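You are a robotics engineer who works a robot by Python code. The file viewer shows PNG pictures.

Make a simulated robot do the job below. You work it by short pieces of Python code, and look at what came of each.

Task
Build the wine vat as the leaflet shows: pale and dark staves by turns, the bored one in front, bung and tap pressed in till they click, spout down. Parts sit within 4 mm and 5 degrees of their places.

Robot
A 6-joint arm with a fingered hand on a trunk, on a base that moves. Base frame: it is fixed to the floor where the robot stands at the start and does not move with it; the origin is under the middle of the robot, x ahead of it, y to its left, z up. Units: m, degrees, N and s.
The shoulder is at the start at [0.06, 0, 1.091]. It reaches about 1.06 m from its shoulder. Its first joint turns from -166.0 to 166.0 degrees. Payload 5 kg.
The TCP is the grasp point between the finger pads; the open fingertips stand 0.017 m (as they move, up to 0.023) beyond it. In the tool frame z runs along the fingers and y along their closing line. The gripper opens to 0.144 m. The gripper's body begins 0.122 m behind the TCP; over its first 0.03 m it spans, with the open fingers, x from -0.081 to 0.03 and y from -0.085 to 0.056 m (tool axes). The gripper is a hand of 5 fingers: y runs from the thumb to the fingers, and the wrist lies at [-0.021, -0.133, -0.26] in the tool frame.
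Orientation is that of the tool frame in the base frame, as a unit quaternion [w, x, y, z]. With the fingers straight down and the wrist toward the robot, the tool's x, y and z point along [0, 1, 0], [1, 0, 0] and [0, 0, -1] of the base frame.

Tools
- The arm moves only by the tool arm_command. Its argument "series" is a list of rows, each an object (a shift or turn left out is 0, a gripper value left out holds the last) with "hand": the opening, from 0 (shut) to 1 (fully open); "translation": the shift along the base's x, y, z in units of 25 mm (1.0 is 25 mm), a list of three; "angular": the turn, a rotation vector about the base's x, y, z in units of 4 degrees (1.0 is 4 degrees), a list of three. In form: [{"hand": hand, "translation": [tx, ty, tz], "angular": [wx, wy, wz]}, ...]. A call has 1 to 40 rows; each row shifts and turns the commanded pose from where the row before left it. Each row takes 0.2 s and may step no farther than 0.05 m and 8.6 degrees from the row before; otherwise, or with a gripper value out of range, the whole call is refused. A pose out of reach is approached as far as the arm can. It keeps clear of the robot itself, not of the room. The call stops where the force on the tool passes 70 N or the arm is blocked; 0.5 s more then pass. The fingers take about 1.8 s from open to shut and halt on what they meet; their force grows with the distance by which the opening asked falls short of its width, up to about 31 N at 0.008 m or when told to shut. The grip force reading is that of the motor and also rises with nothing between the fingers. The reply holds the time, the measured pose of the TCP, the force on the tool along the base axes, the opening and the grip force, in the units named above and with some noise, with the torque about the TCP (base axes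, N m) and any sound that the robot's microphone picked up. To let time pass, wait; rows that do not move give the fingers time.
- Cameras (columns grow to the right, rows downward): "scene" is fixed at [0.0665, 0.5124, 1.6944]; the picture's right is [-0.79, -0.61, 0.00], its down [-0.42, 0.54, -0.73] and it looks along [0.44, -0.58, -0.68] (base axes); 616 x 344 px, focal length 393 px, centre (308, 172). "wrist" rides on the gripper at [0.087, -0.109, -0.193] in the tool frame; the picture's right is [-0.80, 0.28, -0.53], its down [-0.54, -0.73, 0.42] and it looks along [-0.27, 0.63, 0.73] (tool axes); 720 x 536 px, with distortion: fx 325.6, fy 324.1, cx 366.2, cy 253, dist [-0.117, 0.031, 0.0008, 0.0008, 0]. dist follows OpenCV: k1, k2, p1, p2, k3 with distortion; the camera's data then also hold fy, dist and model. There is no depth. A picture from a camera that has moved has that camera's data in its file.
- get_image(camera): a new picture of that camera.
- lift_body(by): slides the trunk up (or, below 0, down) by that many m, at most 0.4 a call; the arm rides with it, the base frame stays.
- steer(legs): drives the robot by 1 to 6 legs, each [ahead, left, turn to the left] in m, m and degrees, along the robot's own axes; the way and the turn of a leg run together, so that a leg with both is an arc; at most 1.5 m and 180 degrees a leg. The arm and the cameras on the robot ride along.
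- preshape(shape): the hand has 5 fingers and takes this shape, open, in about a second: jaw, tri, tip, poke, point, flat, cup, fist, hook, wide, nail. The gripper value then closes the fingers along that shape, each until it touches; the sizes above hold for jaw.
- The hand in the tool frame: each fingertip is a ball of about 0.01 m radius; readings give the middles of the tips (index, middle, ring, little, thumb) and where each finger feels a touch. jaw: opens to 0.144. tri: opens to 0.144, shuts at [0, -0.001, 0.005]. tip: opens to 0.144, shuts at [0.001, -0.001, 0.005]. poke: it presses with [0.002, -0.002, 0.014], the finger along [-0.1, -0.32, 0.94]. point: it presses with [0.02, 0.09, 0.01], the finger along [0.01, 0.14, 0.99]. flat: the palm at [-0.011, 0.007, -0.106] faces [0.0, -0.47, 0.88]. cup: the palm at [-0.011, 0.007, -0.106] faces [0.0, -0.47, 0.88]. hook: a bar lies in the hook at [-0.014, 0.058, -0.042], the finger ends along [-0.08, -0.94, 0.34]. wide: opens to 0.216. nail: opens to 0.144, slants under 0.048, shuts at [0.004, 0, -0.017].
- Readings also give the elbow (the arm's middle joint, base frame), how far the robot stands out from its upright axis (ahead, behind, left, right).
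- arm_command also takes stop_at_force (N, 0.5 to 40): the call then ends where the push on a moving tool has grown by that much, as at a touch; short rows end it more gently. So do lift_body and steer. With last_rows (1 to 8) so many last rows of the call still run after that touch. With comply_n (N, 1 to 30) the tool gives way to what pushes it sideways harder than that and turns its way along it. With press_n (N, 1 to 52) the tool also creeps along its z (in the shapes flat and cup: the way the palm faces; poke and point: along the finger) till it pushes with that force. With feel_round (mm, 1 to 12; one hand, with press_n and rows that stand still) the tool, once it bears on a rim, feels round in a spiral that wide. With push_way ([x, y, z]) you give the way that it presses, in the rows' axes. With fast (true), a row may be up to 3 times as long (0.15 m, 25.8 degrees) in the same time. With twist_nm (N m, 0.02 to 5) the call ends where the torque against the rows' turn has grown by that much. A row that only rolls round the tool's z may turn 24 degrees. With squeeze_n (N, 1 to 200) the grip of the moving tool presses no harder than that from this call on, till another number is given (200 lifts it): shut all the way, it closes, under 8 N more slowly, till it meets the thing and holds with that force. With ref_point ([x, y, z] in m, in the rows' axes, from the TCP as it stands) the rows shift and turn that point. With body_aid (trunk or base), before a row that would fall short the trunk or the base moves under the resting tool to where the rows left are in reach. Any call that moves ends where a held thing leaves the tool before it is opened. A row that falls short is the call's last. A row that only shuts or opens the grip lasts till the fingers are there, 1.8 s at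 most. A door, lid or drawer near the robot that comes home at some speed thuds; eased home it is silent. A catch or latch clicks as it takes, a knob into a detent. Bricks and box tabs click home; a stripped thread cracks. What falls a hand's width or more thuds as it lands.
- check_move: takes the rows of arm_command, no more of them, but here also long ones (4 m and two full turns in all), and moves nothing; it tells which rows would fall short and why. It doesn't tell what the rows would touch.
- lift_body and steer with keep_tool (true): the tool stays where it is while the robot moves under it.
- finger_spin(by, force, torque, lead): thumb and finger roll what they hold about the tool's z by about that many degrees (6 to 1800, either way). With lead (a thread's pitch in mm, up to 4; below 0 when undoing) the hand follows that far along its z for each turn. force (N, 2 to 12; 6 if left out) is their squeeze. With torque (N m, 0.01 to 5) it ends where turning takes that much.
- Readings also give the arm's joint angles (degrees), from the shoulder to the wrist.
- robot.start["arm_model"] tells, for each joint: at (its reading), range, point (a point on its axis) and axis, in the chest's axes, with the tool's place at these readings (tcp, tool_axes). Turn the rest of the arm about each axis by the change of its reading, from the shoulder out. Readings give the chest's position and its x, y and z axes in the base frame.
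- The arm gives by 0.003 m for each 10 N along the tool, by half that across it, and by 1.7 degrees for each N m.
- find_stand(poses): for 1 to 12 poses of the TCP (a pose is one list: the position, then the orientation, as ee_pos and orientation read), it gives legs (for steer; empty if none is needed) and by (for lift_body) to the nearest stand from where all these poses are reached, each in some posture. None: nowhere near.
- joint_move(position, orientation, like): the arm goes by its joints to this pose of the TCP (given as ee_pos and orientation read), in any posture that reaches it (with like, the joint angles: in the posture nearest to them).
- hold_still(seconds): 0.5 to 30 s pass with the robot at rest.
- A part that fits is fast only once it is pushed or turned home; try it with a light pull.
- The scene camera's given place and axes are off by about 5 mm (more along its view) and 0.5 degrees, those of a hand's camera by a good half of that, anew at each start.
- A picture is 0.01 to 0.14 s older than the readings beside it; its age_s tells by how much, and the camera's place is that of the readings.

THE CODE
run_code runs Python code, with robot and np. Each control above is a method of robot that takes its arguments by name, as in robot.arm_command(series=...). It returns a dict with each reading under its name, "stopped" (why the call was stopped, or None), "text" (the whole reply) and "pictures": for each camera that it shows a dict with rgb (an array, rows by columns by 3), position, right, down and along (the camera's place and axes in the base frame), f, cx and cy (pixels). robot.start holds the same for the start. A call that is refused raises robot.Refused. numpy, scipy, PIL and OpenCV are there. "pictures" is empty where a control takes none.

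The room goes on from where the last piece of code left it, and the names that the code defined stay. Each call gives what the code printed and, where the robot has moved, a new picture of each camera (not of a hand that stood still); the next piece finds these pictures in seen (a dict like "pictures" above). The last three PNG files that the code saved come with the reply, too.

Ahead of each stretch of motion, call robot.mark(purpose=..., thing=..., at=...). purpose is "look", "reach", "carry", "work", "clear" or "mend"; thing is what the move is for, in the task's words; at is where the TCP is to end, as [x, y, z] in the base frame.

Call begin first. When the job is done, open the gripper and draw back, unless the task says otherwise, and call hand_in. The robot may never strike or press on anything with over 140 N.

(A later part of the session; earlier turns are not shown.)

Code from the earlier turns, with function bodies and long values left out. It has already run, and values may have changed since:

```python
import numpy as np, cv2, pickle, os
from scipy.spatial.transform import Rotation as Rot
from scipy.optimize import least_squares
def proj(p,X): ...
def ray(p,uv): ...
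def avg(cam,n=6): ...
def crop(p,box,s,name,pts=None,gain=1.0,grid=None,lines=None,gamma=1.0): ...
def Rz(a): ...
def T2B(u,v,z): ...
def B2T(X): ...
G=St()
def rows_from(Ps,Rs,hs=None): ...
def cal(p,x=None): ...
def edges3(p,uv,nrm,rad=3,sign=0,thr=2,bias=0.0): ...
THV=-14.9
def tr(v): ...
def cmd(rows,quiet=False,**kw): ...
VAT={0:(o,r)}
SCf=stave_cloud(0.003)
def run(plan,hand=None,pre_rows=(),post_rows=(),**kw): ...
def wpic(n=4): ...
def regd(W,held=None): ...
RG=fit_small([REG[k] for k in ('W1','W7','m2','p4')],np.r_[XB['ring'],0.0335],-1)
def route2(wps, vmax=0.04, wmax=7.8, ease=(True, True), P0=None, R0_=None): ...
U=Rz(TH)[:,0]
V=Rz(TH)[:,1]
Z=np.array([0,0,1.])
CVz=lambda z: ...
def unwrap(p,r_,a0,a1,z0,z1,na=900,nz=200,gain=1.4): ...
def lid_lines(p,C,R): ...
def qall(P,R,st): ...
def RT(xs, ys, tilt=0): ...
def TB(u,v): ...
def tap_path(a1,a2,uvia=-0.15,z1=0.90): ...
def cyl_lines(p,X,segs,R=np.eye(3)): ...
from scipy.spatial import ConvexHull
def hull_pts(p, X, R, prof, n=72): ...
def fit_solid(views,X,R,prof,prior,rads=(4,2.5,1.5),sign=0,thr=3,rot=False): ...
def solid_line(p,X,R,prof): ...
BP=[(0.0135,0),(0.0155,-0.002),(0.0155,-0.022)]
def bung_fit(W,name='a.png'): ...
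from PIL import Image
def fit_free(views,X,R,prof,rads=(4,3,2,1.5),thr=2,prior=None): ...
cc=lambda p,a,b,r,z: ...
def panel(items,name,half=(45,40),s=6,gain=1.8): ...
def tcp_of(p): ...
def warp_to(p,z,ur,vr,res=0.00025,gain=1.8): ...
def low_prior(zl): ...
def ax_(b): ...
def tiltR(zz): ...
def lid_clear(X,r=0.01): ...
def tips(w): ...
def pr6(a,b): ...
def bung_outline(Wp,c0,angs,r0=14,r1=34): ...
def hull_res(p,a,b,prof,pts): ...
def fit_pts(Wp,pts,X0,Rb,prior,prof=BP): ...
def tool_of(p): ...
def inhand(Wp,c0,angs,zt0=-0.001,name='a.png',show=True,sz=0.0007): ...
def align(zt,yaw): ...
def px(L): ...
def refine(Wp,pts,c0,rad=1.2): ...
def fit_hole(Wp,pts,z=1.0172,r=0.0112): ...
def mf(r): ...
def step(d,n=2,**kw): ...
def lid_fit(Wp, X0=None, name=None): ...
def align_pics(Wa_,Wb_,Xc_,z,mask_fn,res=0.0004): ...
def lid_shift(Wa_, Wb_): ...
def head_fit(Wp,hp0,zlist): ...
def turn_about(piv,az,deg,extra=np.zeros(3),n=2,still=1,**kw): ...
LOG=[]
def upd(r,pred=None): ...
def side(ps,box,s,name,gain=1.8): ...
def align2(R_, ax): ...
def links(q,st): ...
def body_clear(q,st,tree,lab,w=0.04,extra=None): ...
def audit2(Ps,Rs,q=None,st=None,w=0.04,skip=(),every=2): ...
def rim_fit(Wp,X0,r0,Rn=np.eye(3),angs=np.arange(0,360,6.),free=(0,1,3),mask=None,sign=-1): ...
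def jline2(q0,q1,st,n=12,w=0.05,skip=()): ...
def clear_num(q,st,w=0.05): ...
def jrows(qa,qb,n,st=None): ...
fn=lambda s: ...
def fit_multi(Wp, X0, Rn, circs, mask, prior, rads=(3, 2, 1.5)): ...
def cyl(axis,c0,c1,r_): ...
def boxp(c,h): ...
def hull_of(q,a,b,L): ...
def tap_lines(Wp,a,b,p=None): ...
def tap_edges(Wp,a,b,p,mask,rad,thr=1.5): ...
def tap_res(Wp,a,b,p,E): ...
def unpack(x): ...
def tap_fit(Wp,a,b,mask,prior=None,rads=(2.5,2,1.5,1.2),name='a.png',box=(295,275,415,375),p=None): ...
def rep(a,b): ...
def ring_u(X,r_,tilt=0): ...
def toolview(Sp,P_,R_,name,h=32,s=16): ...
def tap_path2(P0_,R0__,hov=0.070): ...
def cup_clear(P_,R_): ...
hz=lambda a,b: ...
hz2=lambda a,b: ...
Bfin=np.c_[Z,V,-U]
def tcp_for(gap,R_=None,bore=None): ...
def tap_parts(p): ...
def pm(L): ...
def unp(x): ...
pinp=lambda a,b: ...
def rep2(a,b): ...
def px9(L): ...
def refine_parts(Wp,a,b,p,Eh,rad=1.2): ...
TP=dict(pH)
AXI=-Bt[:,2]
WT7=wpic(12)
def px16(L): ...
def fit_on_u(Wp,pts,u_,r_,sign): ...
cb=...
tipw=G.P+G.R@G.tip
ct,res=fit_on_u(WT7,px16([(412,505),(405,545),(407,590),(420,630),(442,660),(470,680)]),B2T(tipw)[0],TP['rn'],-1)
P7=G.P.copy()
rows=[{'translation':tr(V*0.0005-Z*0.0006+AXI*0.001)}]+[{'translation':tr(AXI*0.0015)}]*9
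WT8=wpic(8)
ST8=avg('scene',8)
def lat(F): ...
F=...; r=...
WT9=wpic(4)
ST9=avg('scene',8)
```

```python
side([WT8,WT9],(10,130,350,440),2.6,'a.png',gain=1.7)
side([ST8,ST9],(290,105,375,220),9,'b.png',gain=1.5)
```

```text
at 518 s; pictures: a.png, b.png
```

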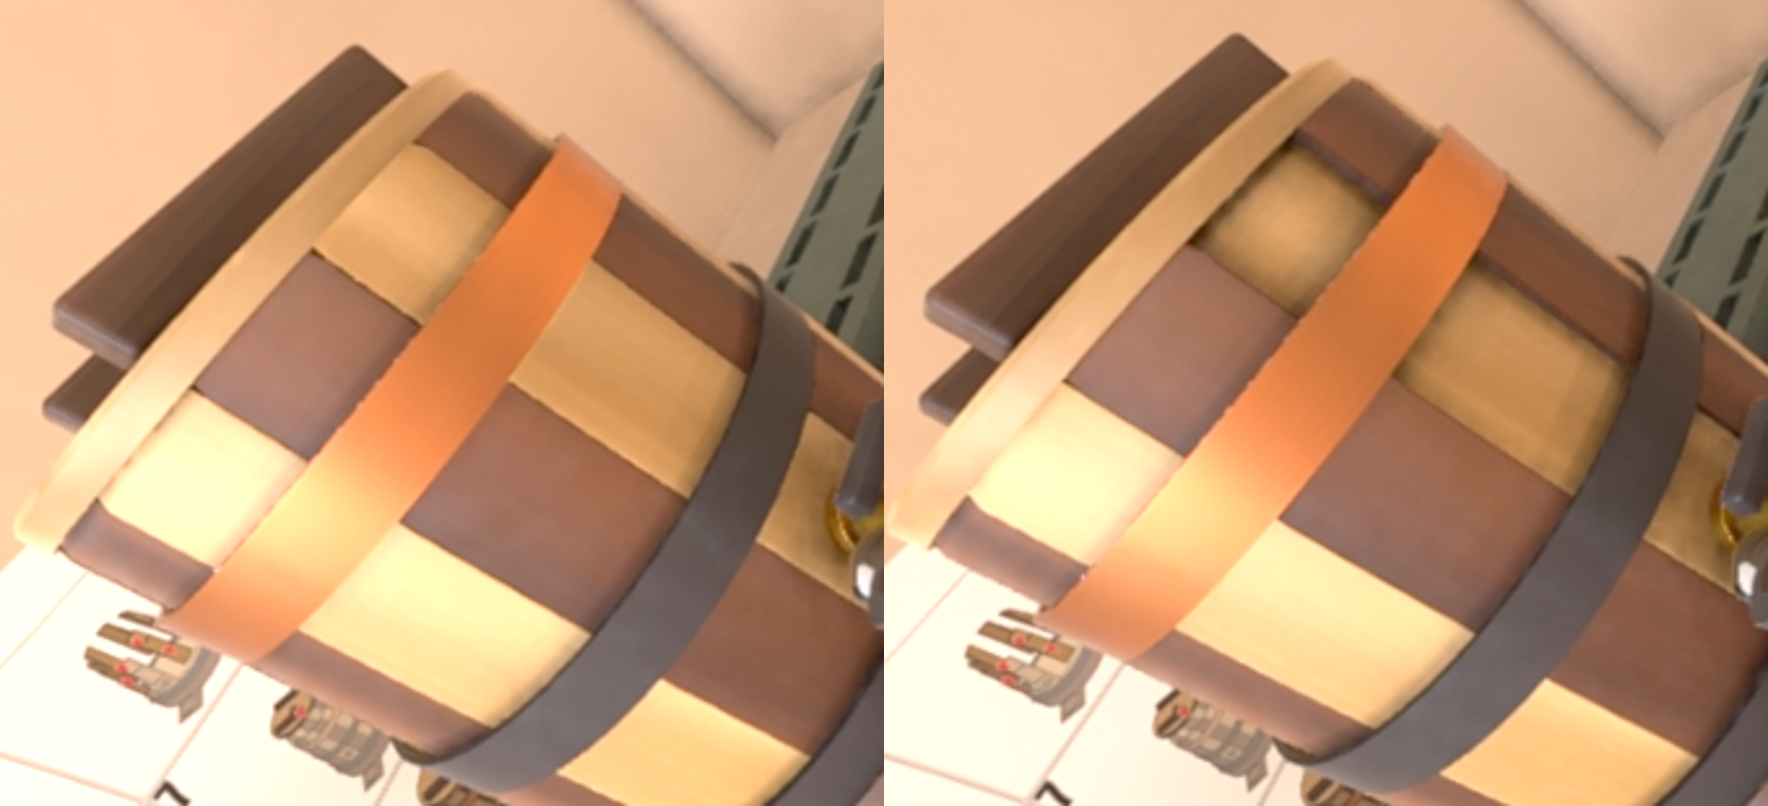

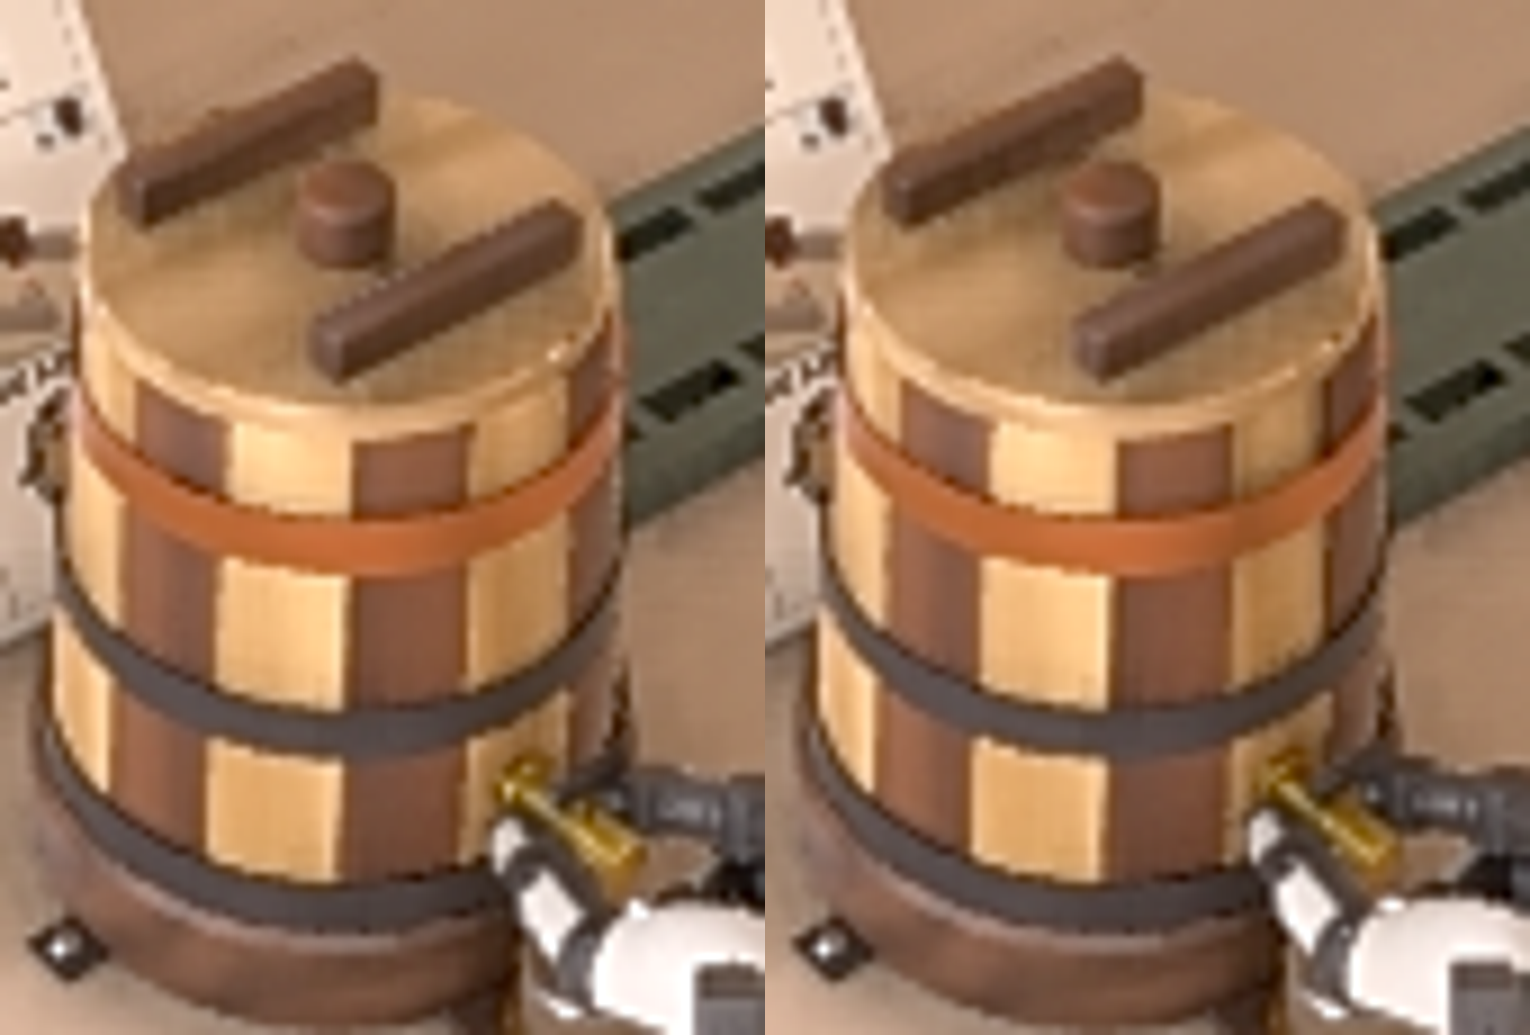

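```python
robot.mark(purpose='work',thing='tap',at=[float(x) for x in G.P-U*0.003])
pics=[]
for d_ in (0.005,0.002,0.0015):
    r,F=step(-U*d_+lat(F),n=2); print('   ',B2T(np.array(r['ee_pos'])).round(4))
    pics.append(wpic(4))
    if F@U>2.0: break
side([WT8]+pics,(90,150,290,330),2.3,'a.png',gain=1.7)
```

```text
t 518.7 T [-0.1192 -0.0017  0.8502] F(uvz) [-2.4 -0.3 -0.1] M [-0.02  0.    0.02] w 0.0105 None  []
    [-0.1177 -0.0018  0.8494]
t 519.4 T [-0.1203 -0.0021  0.8499] F(uvz) [ 1.9  0.2 -1. ] M [-0.04 -0.01  0.  ] w 0.0102 None  []
    [-0.1186 -0.0031  0.848 ]
t 520.1 T [-0.1207 -0.0022  0.8496] F(uvz) [ 3.7  0.3 -1.5] M [-0.    0.01  0.  ] w 0.0102 None  []
    [-0.119  -0.003   0.8479]
at 520 s; pictures: scene, wrist, a.png
```

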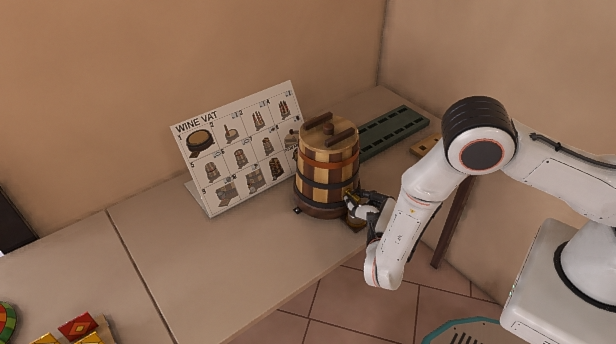

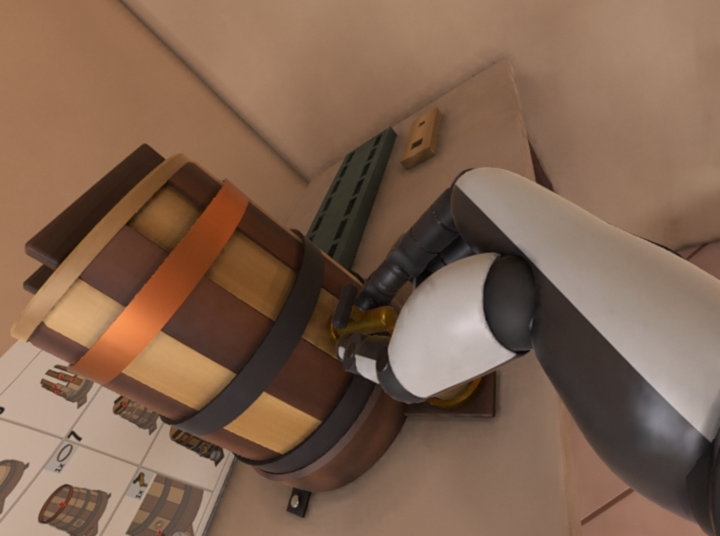

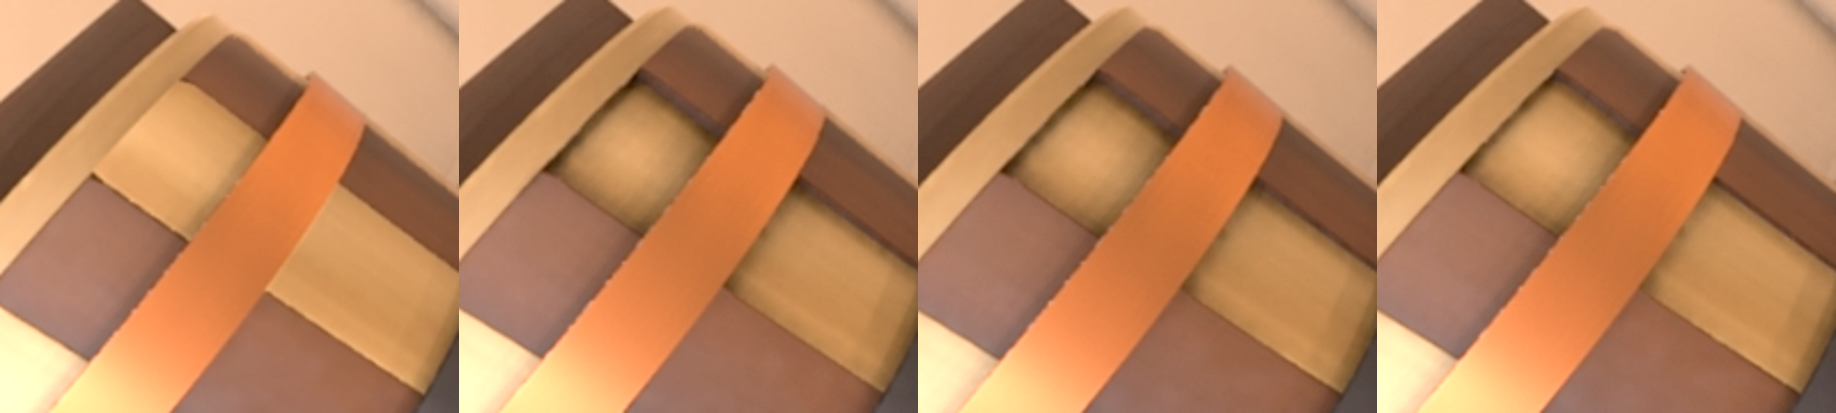

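```python
pics=[pics[-1]]
for d_ in (0.001,0.001):
    r,F=step(-U*d_-Z*0.0007,n=2); print('   ',B2T(np.array(r['ee_pos'])).round(4))
    pics.append(wpic(6))
    if F@U>6.5: break
side([WT8]+pics,(120,160,240,280),4,'a.png',gain=1.7)
side([WT8,pics[-1]],(290,275,410,375),7,'b.png',gain=2)
```

```text
t 520.8 T [-0.121  -0.0017  0.8492] F(uvz) [ 3.7 -0.5  0.1] M [-0.02 -0.03 -0.02] w 0.0102 None  []
    [-0.1197 -0.0017  0.8487]
t 521.5 T [-0.1213 -0.0018  0.8484] F(uvz) [ 5.5 -0.5 -0.2] M [ 0.01 -0.03 -0.04] w 0.0102 None  []
    [-0.1197 -0.0019  0.8481]
at 522 s; pictures: scene, wrist, a.png, b.png
```

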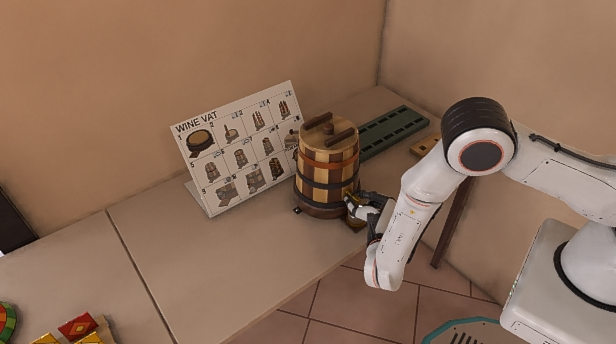

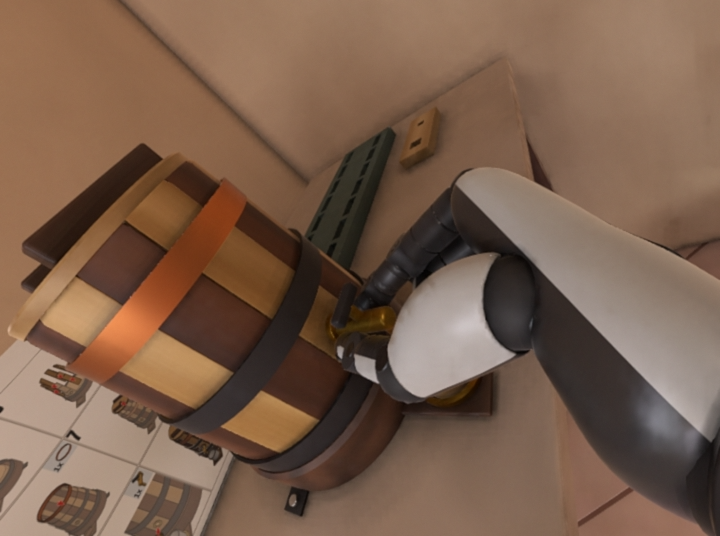

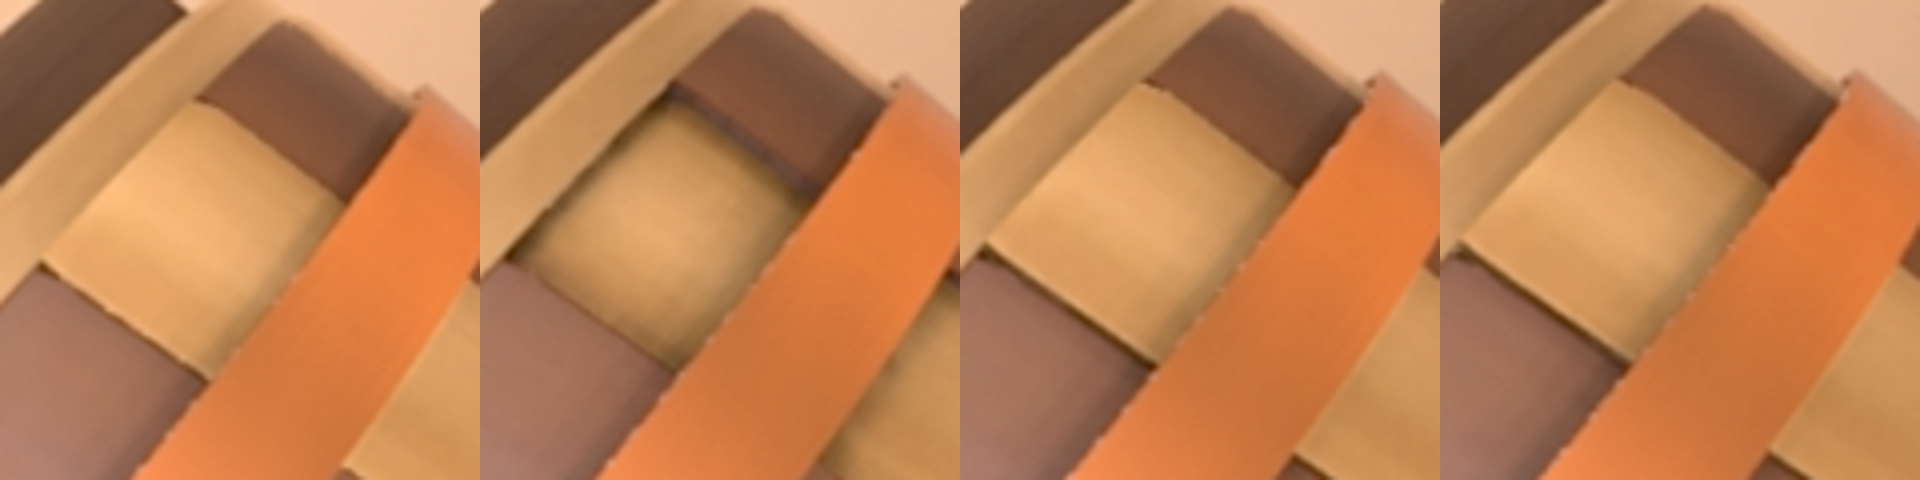

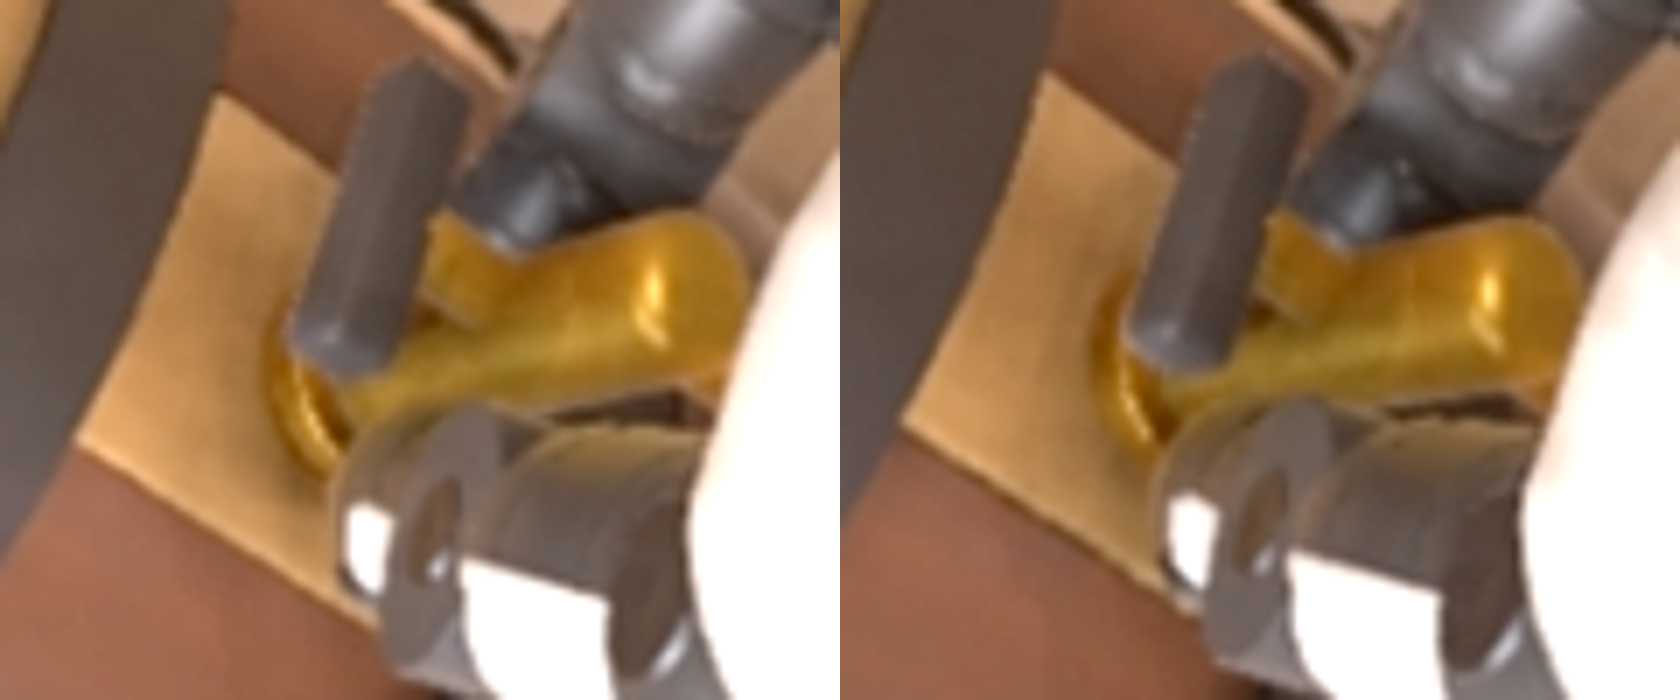

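```python
r,F=step(U*0.0026,n=1)
Pend=G.P-U*0.10+Z*0.03-V*0.02
plan=route2([(G.P-U*0.045+Z*0.002,G.R),(Pend,G.R)],vmax=0.03)
print(robot.check_move(series=rows_from(plan[0],plan[1]))['text'].split('\n')[0])
Q=audit2(plan[0],plan[1],w=0.036,every=2)
robot.mark(purpose='clear',thing='tap',at=[float(x) for x in Pend])
r=cmd([{'hand':0.040/0.144}]); assert not r['stopped']; print(r.get('touch'))
WT10=wpic(6)
r=run(plan)
WE=wpic(12); SE=avg('scene',16)
crop(SE,(285,100,395,240),7.5,'a.png',gain=1.5,gamma=.75)
crop(WE,(40,150,400,510),3,'b.png',gain=1.7,gamma=.75)
```

```text
t 522.0 T [-0.1191 -0.002   0.8483] F(uvz) [-0.8  1.  -0.4] M [ 0.01  0.02 -0.01] w 0.0102 None  []
every row is in reach
0 [-0.119 -0.002  0.848] [-28  61 111 111 -89 101] m 36 e 0.0 arm 80(base) cam 211(k-1) hand 10(k0) zmin 0.797
2 [-0.148  0.     0.849] [-31  60 114 113 -90 104] m 33 e 0.0 arm 108(base) cam 239(k0) hand 38(base) zmin 0.798
4 [-0.199 -0.013  0.863] [-35  57 123 117 -91 109] m 24 e 0.0 arm 161(base) cam 285(k0) hand 88(k0) zmin 0.812
6 [-0.219 -0.022  0.878] [-37  54 127 118 -91 111] m 20 e 0.1 arm 183(k0) cam 303(k0) hand 108(k0) zmin 0.827
max dq [2. 2. 0. 4. 2. 0. 3.]
t 523.7 stop None T [-0.1193 -0.0021  0.8485] F [-0.1, 0.5, 0.1] [-0.04, -0.1, -0.16] M [0.02, 0.02, -0.01] w 0.0402 ff 0.0 q [-28, 61, 0, 111, 111, -89, 101]
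   err mm [-0.2 -0.1  0.2] deg [ 0.01 -0.    0.02] rows 1
None
t 525.5 stop None T [-0.2197 -0.0218  0.8787] F [0.9, -0.2, 0.8]  M [0.0, 0.0, 0.0] w 0.0402 ff 0.1 q [-37, 54, 0, 127, 118, -90, 110]
   err mm [-0.3  0.4  0.2] deg [ 0.06  0.07 -0.07] rows 6
at 525 s; pictures: scene, wrist, a.png, b.png
```

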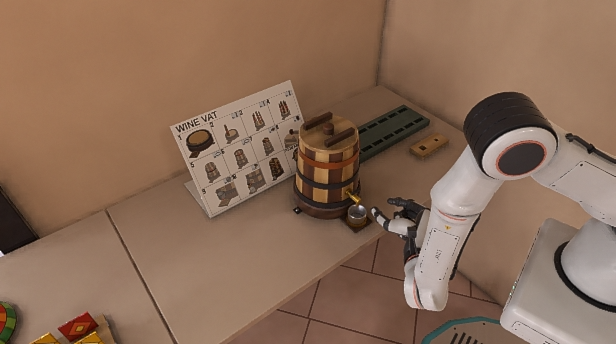

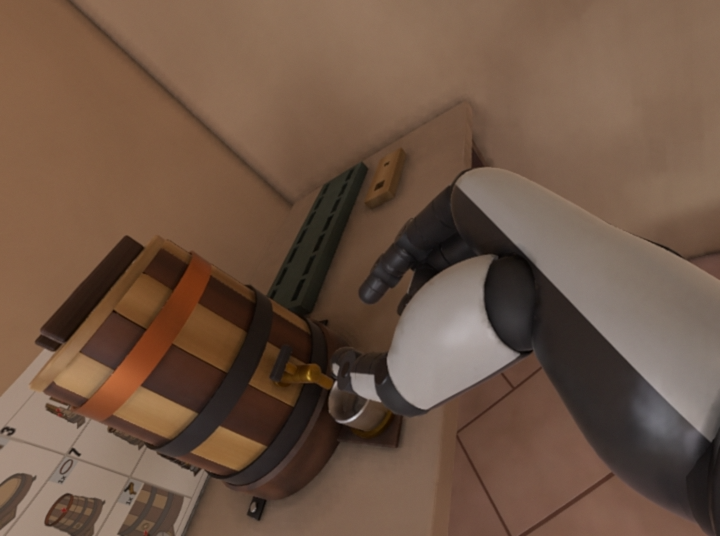

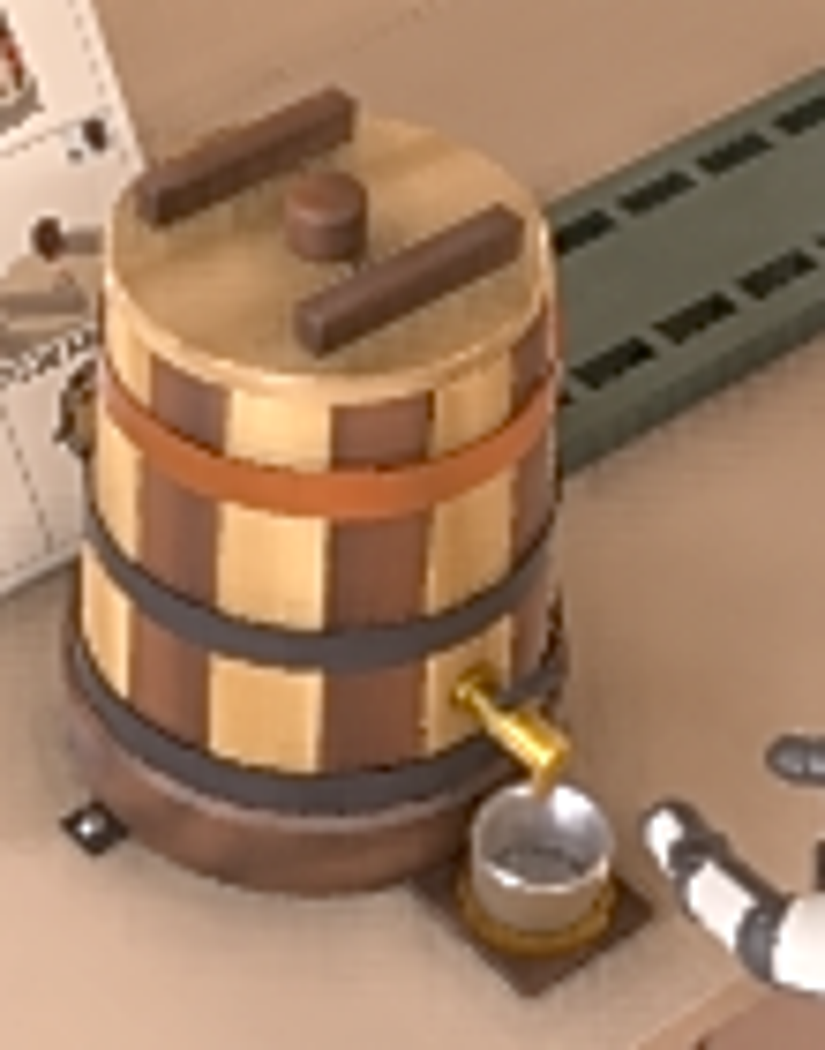

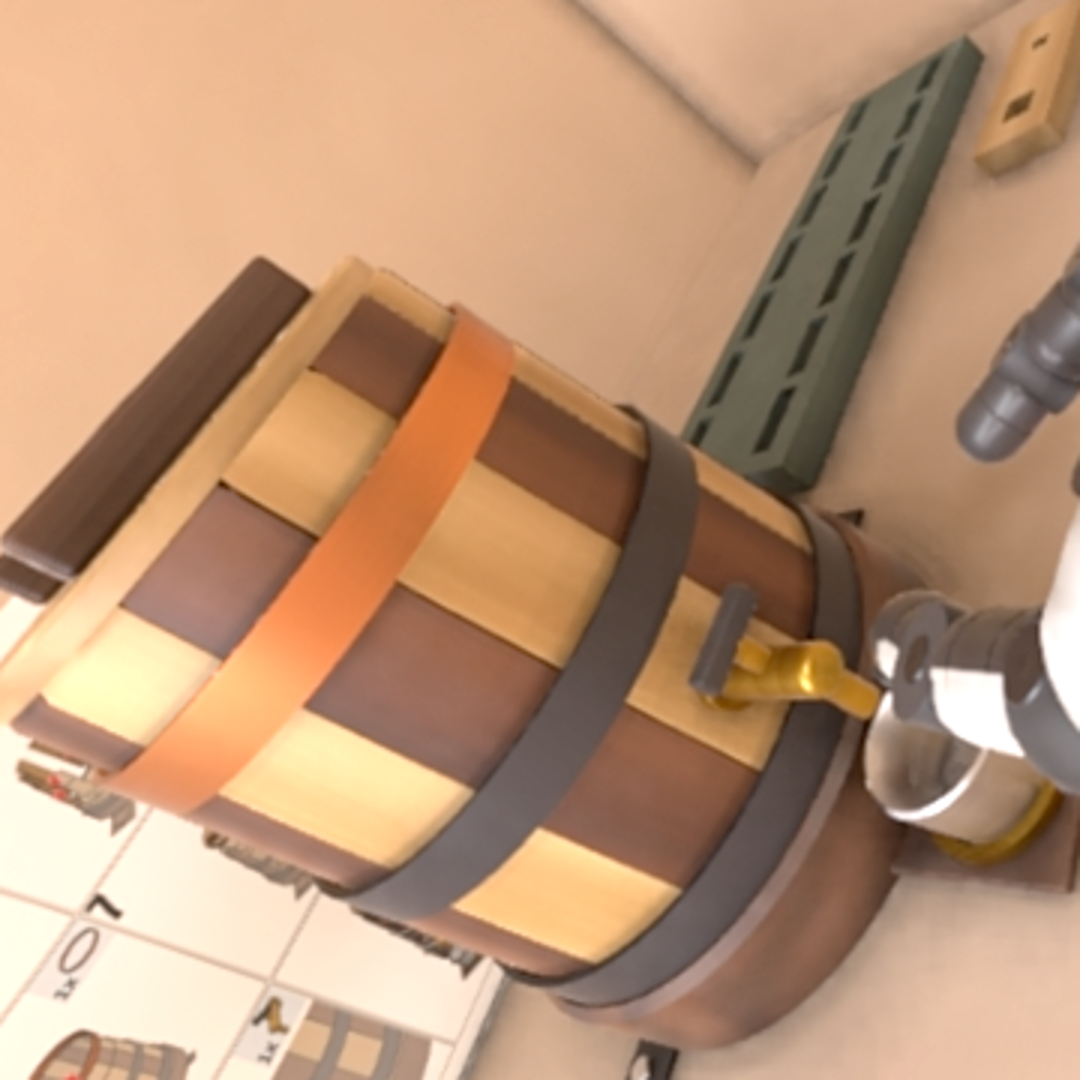

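```python
WEr=regd(WE); dxE=WE['position']-WEr['position']
Xn=T2B(-0.0985-0.0475,0.000,0.851)+dxE
mkE=pm([[330,345],[360,340],[400,345],[400,420],[332,420],[333,380],[329,365]])
TPs=dict(TP); TPs.pop('ln'); TPs.pop('rn')
aE,bE,rms,n=tap_fit(WE,Xn,Bfin,mkE,prior=lambda a,b:np.repeat(((a-Xn)@U)/0.001,4),rads=(3,2,1.5,1.2),box=(255,330,345,410),p=TPs)
print('tap nose',B2T(aE-dxE).round(4),'turn about u,v,z',(np.degrees(Rot.from_matrix(bE@Bfin.T).as_rotvec())@np.c_[U,V,Z]).round(1),round(rms,2),n)
LCn=CVz(1.0172)
def stave_lines(p):
    o=[]
    for k,(o_,r_) in VAT.items():
        P_=o_+SCf@r_.T; top=P_[P_[:,2]>P_[:,2].max()-0.002]; uv=proj(cal(p),top); h=ConvexHull(uv); o.append(uv[np.r_[h.vertices,h.vertices[0]]])
    return o
crop(WEr,(15,215,275,475),4,'b.png',gain=1.7,gamma=.75,lines=lid_lines(WEr,LCn,Rz(THV+90))+[cc(WEr,LCn,np.eye(3),0.083,-0.012)])
crop(SE,(288,104,370,180),13,'c.png',gain=1.5,gamma=.75,lines=lid_lines(SE,LCn,Rz(THV+90))+[solid_line(SE,LCn+Z*0.0215,np.eye(3),BP)])
```

```text
reg [-0.8 -0.2 -0.1] 0.33 33
tap nose [-0.1462  0.0021  0.853 ] turn about u,v,z [-0.5  3.4 -2.4] 0.42 144
at 525 s; pictures: a.png, b.png, c.png
```

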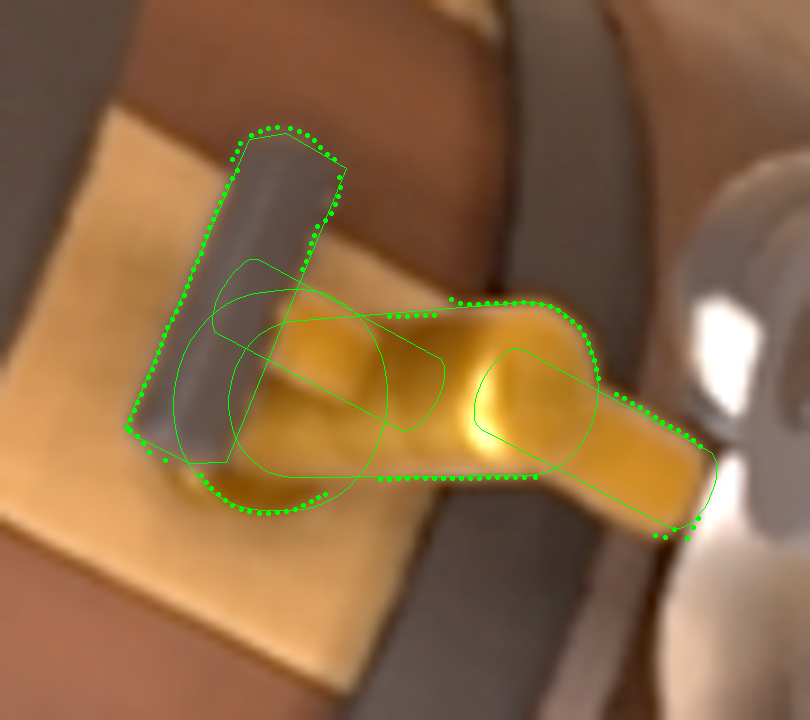

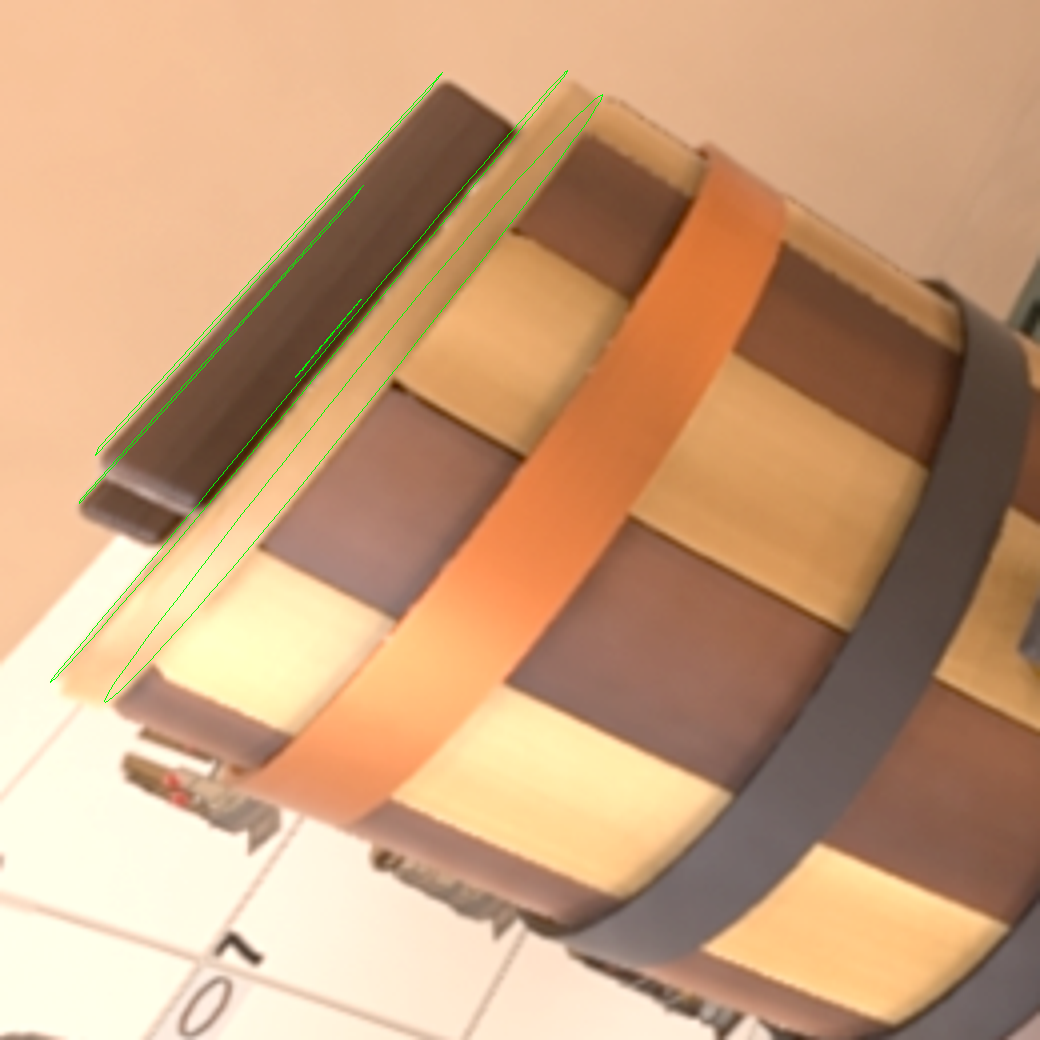

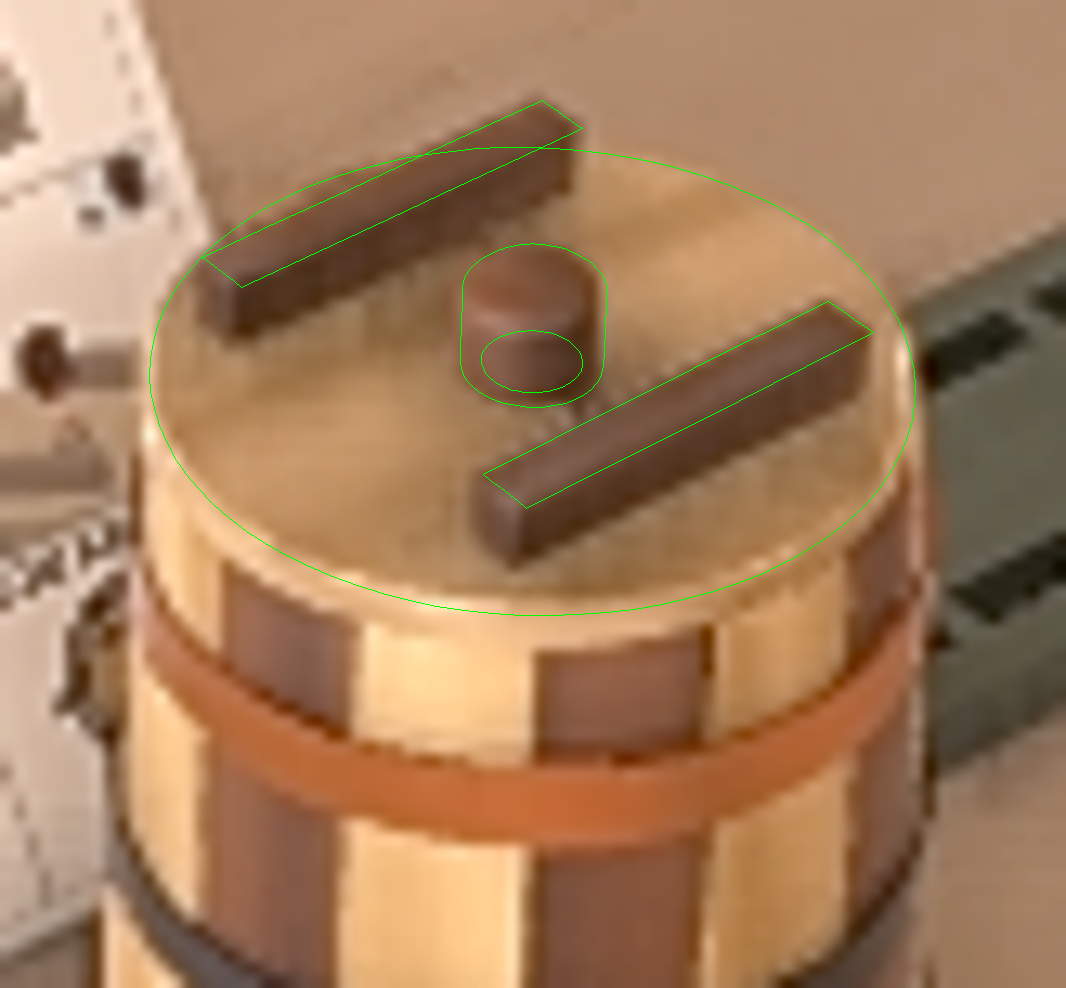

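```python
ims=[unwrap(WEr,0.0885,100,240,0.945,0.99,nz=180),unwrap(WEr,0.0945,100,240,0.87,0.915,nz=180),unwrap(SE,0.0885,60,215,0.945,0.99,nz=180),unwrap(SE,0.0945,60,215,0.87,0.915,nz=180)]
o=Image.new('RGB',(900,180*4+30))
for i,im in enumerate(ims): o.paste(im,(0,i*190))
o.save('a.png')
Xcu=T2B(-0.1427,0,0.8015)
crop(SE,(335,180,380,236),18,'b.png',gain=1.5,gamma=.75,lines=tap_lines(SE,aE-dxE,bE,TPs)+[cc(SE,Xcu,np.eye(3),0.0276,0),cc(SE,RG[:3],np.eye(3),RG[3],0)])
crop(WEr,(315,365,410,460),10,'c.png',gain=1.7,gamma=.75,lines=[cc(WEr,Xcu,np.eye(3),0.0276,0),cc(WEr,Xcu,np.eye(3),0.024,-0.036),cc(WEr,RG[:3],np.eye(3),RG[3],0)])
```

```text
at 525 s; pictures: a.png, b.png, c.png
```

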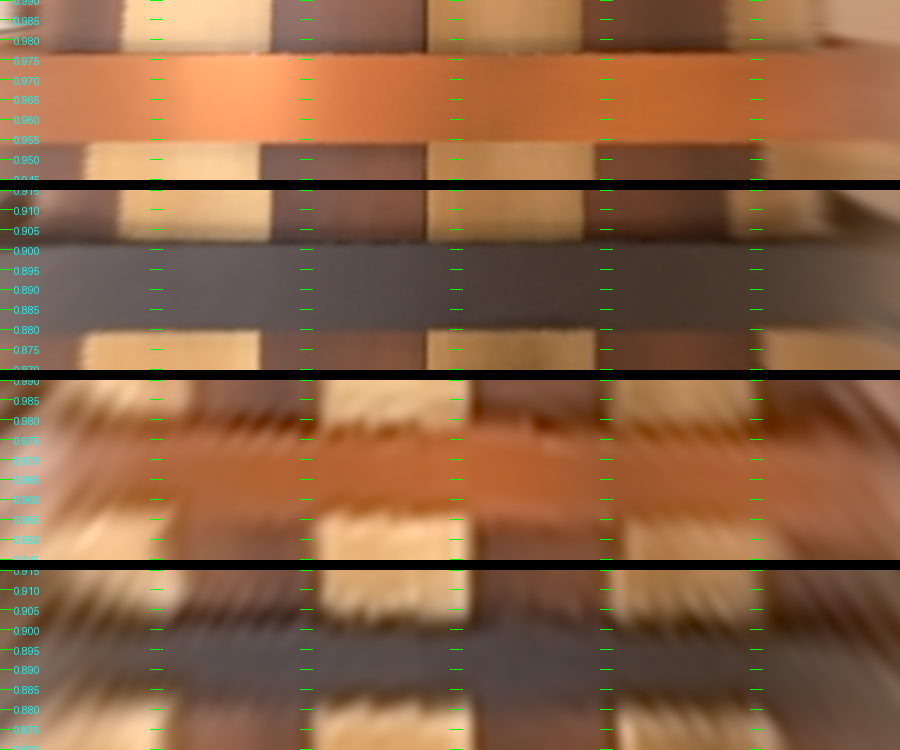

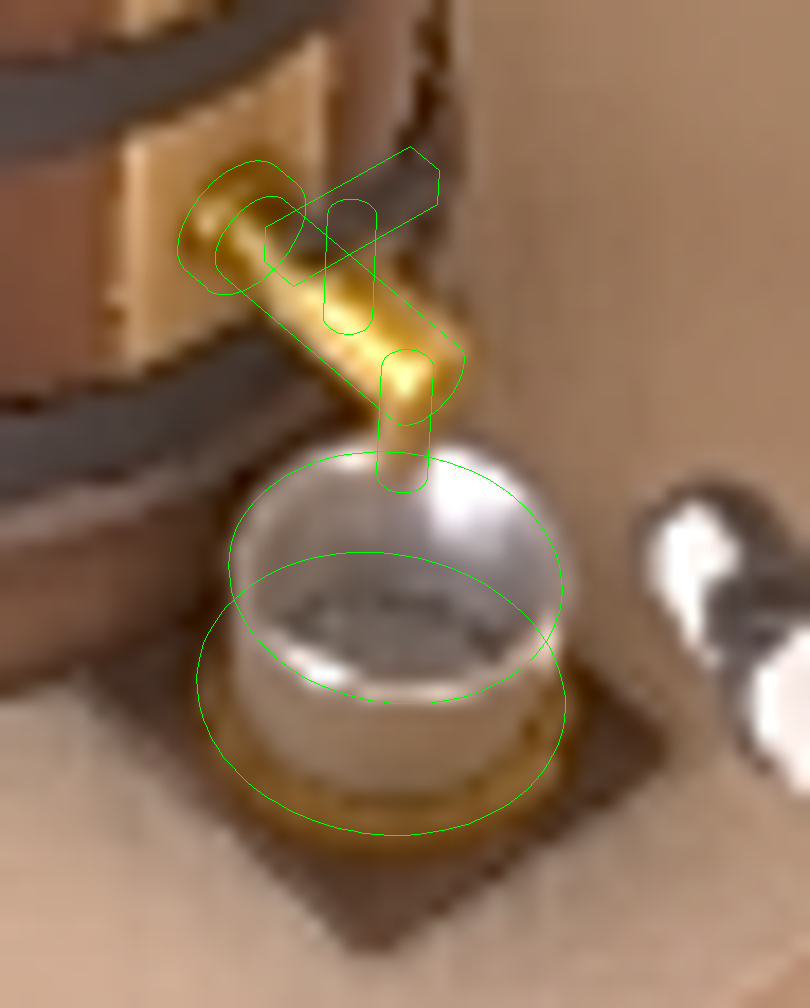

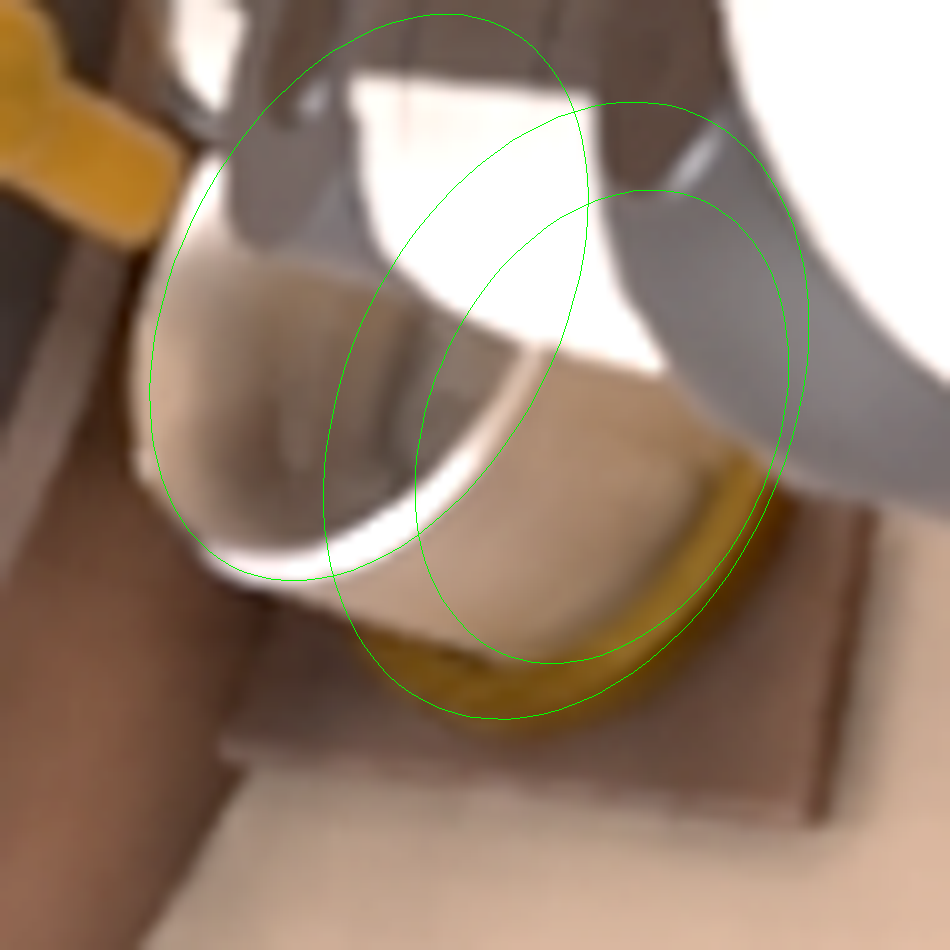

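```python
Pend=G.P-U*0.04+Z*0.06
plan=route2([(Pend,G.R)],vmax=0.02)
rows=rows_from(plan[0],plan[1],[1.0]*len(plan[0]))
print(robot.check_move(series=rows)['text'].split('\n')[0])
robot.mark(purpose='clear',thing='tap',at=[float(x) for x in Pend])
r=cmd(rows)
SF=avg('scene',16); WF=wpic(8)
side([SE,SF],(285,100,395,240),7,'a.png',gain=1.5)
print([l for t in LOG for l in t.split('\n') if l.startswith('heard')])
```

```text
every row is in reach
t 527.1 stop None T [-0.2599 -0.0216  0.9393] F [0.5, 0.2, -0.2]  M [0.04, 0.05, -0.04] w 0.1392 ff 0.0 q [-43, 42, 0, 136, 125, -91, 107]
   err mm [-0.1  0.3  0.6] deg [ 0.03  0.07 -0.03] rows 6
['heard: snap']
at 527 s; pictures: scene, wrist, a.png
```

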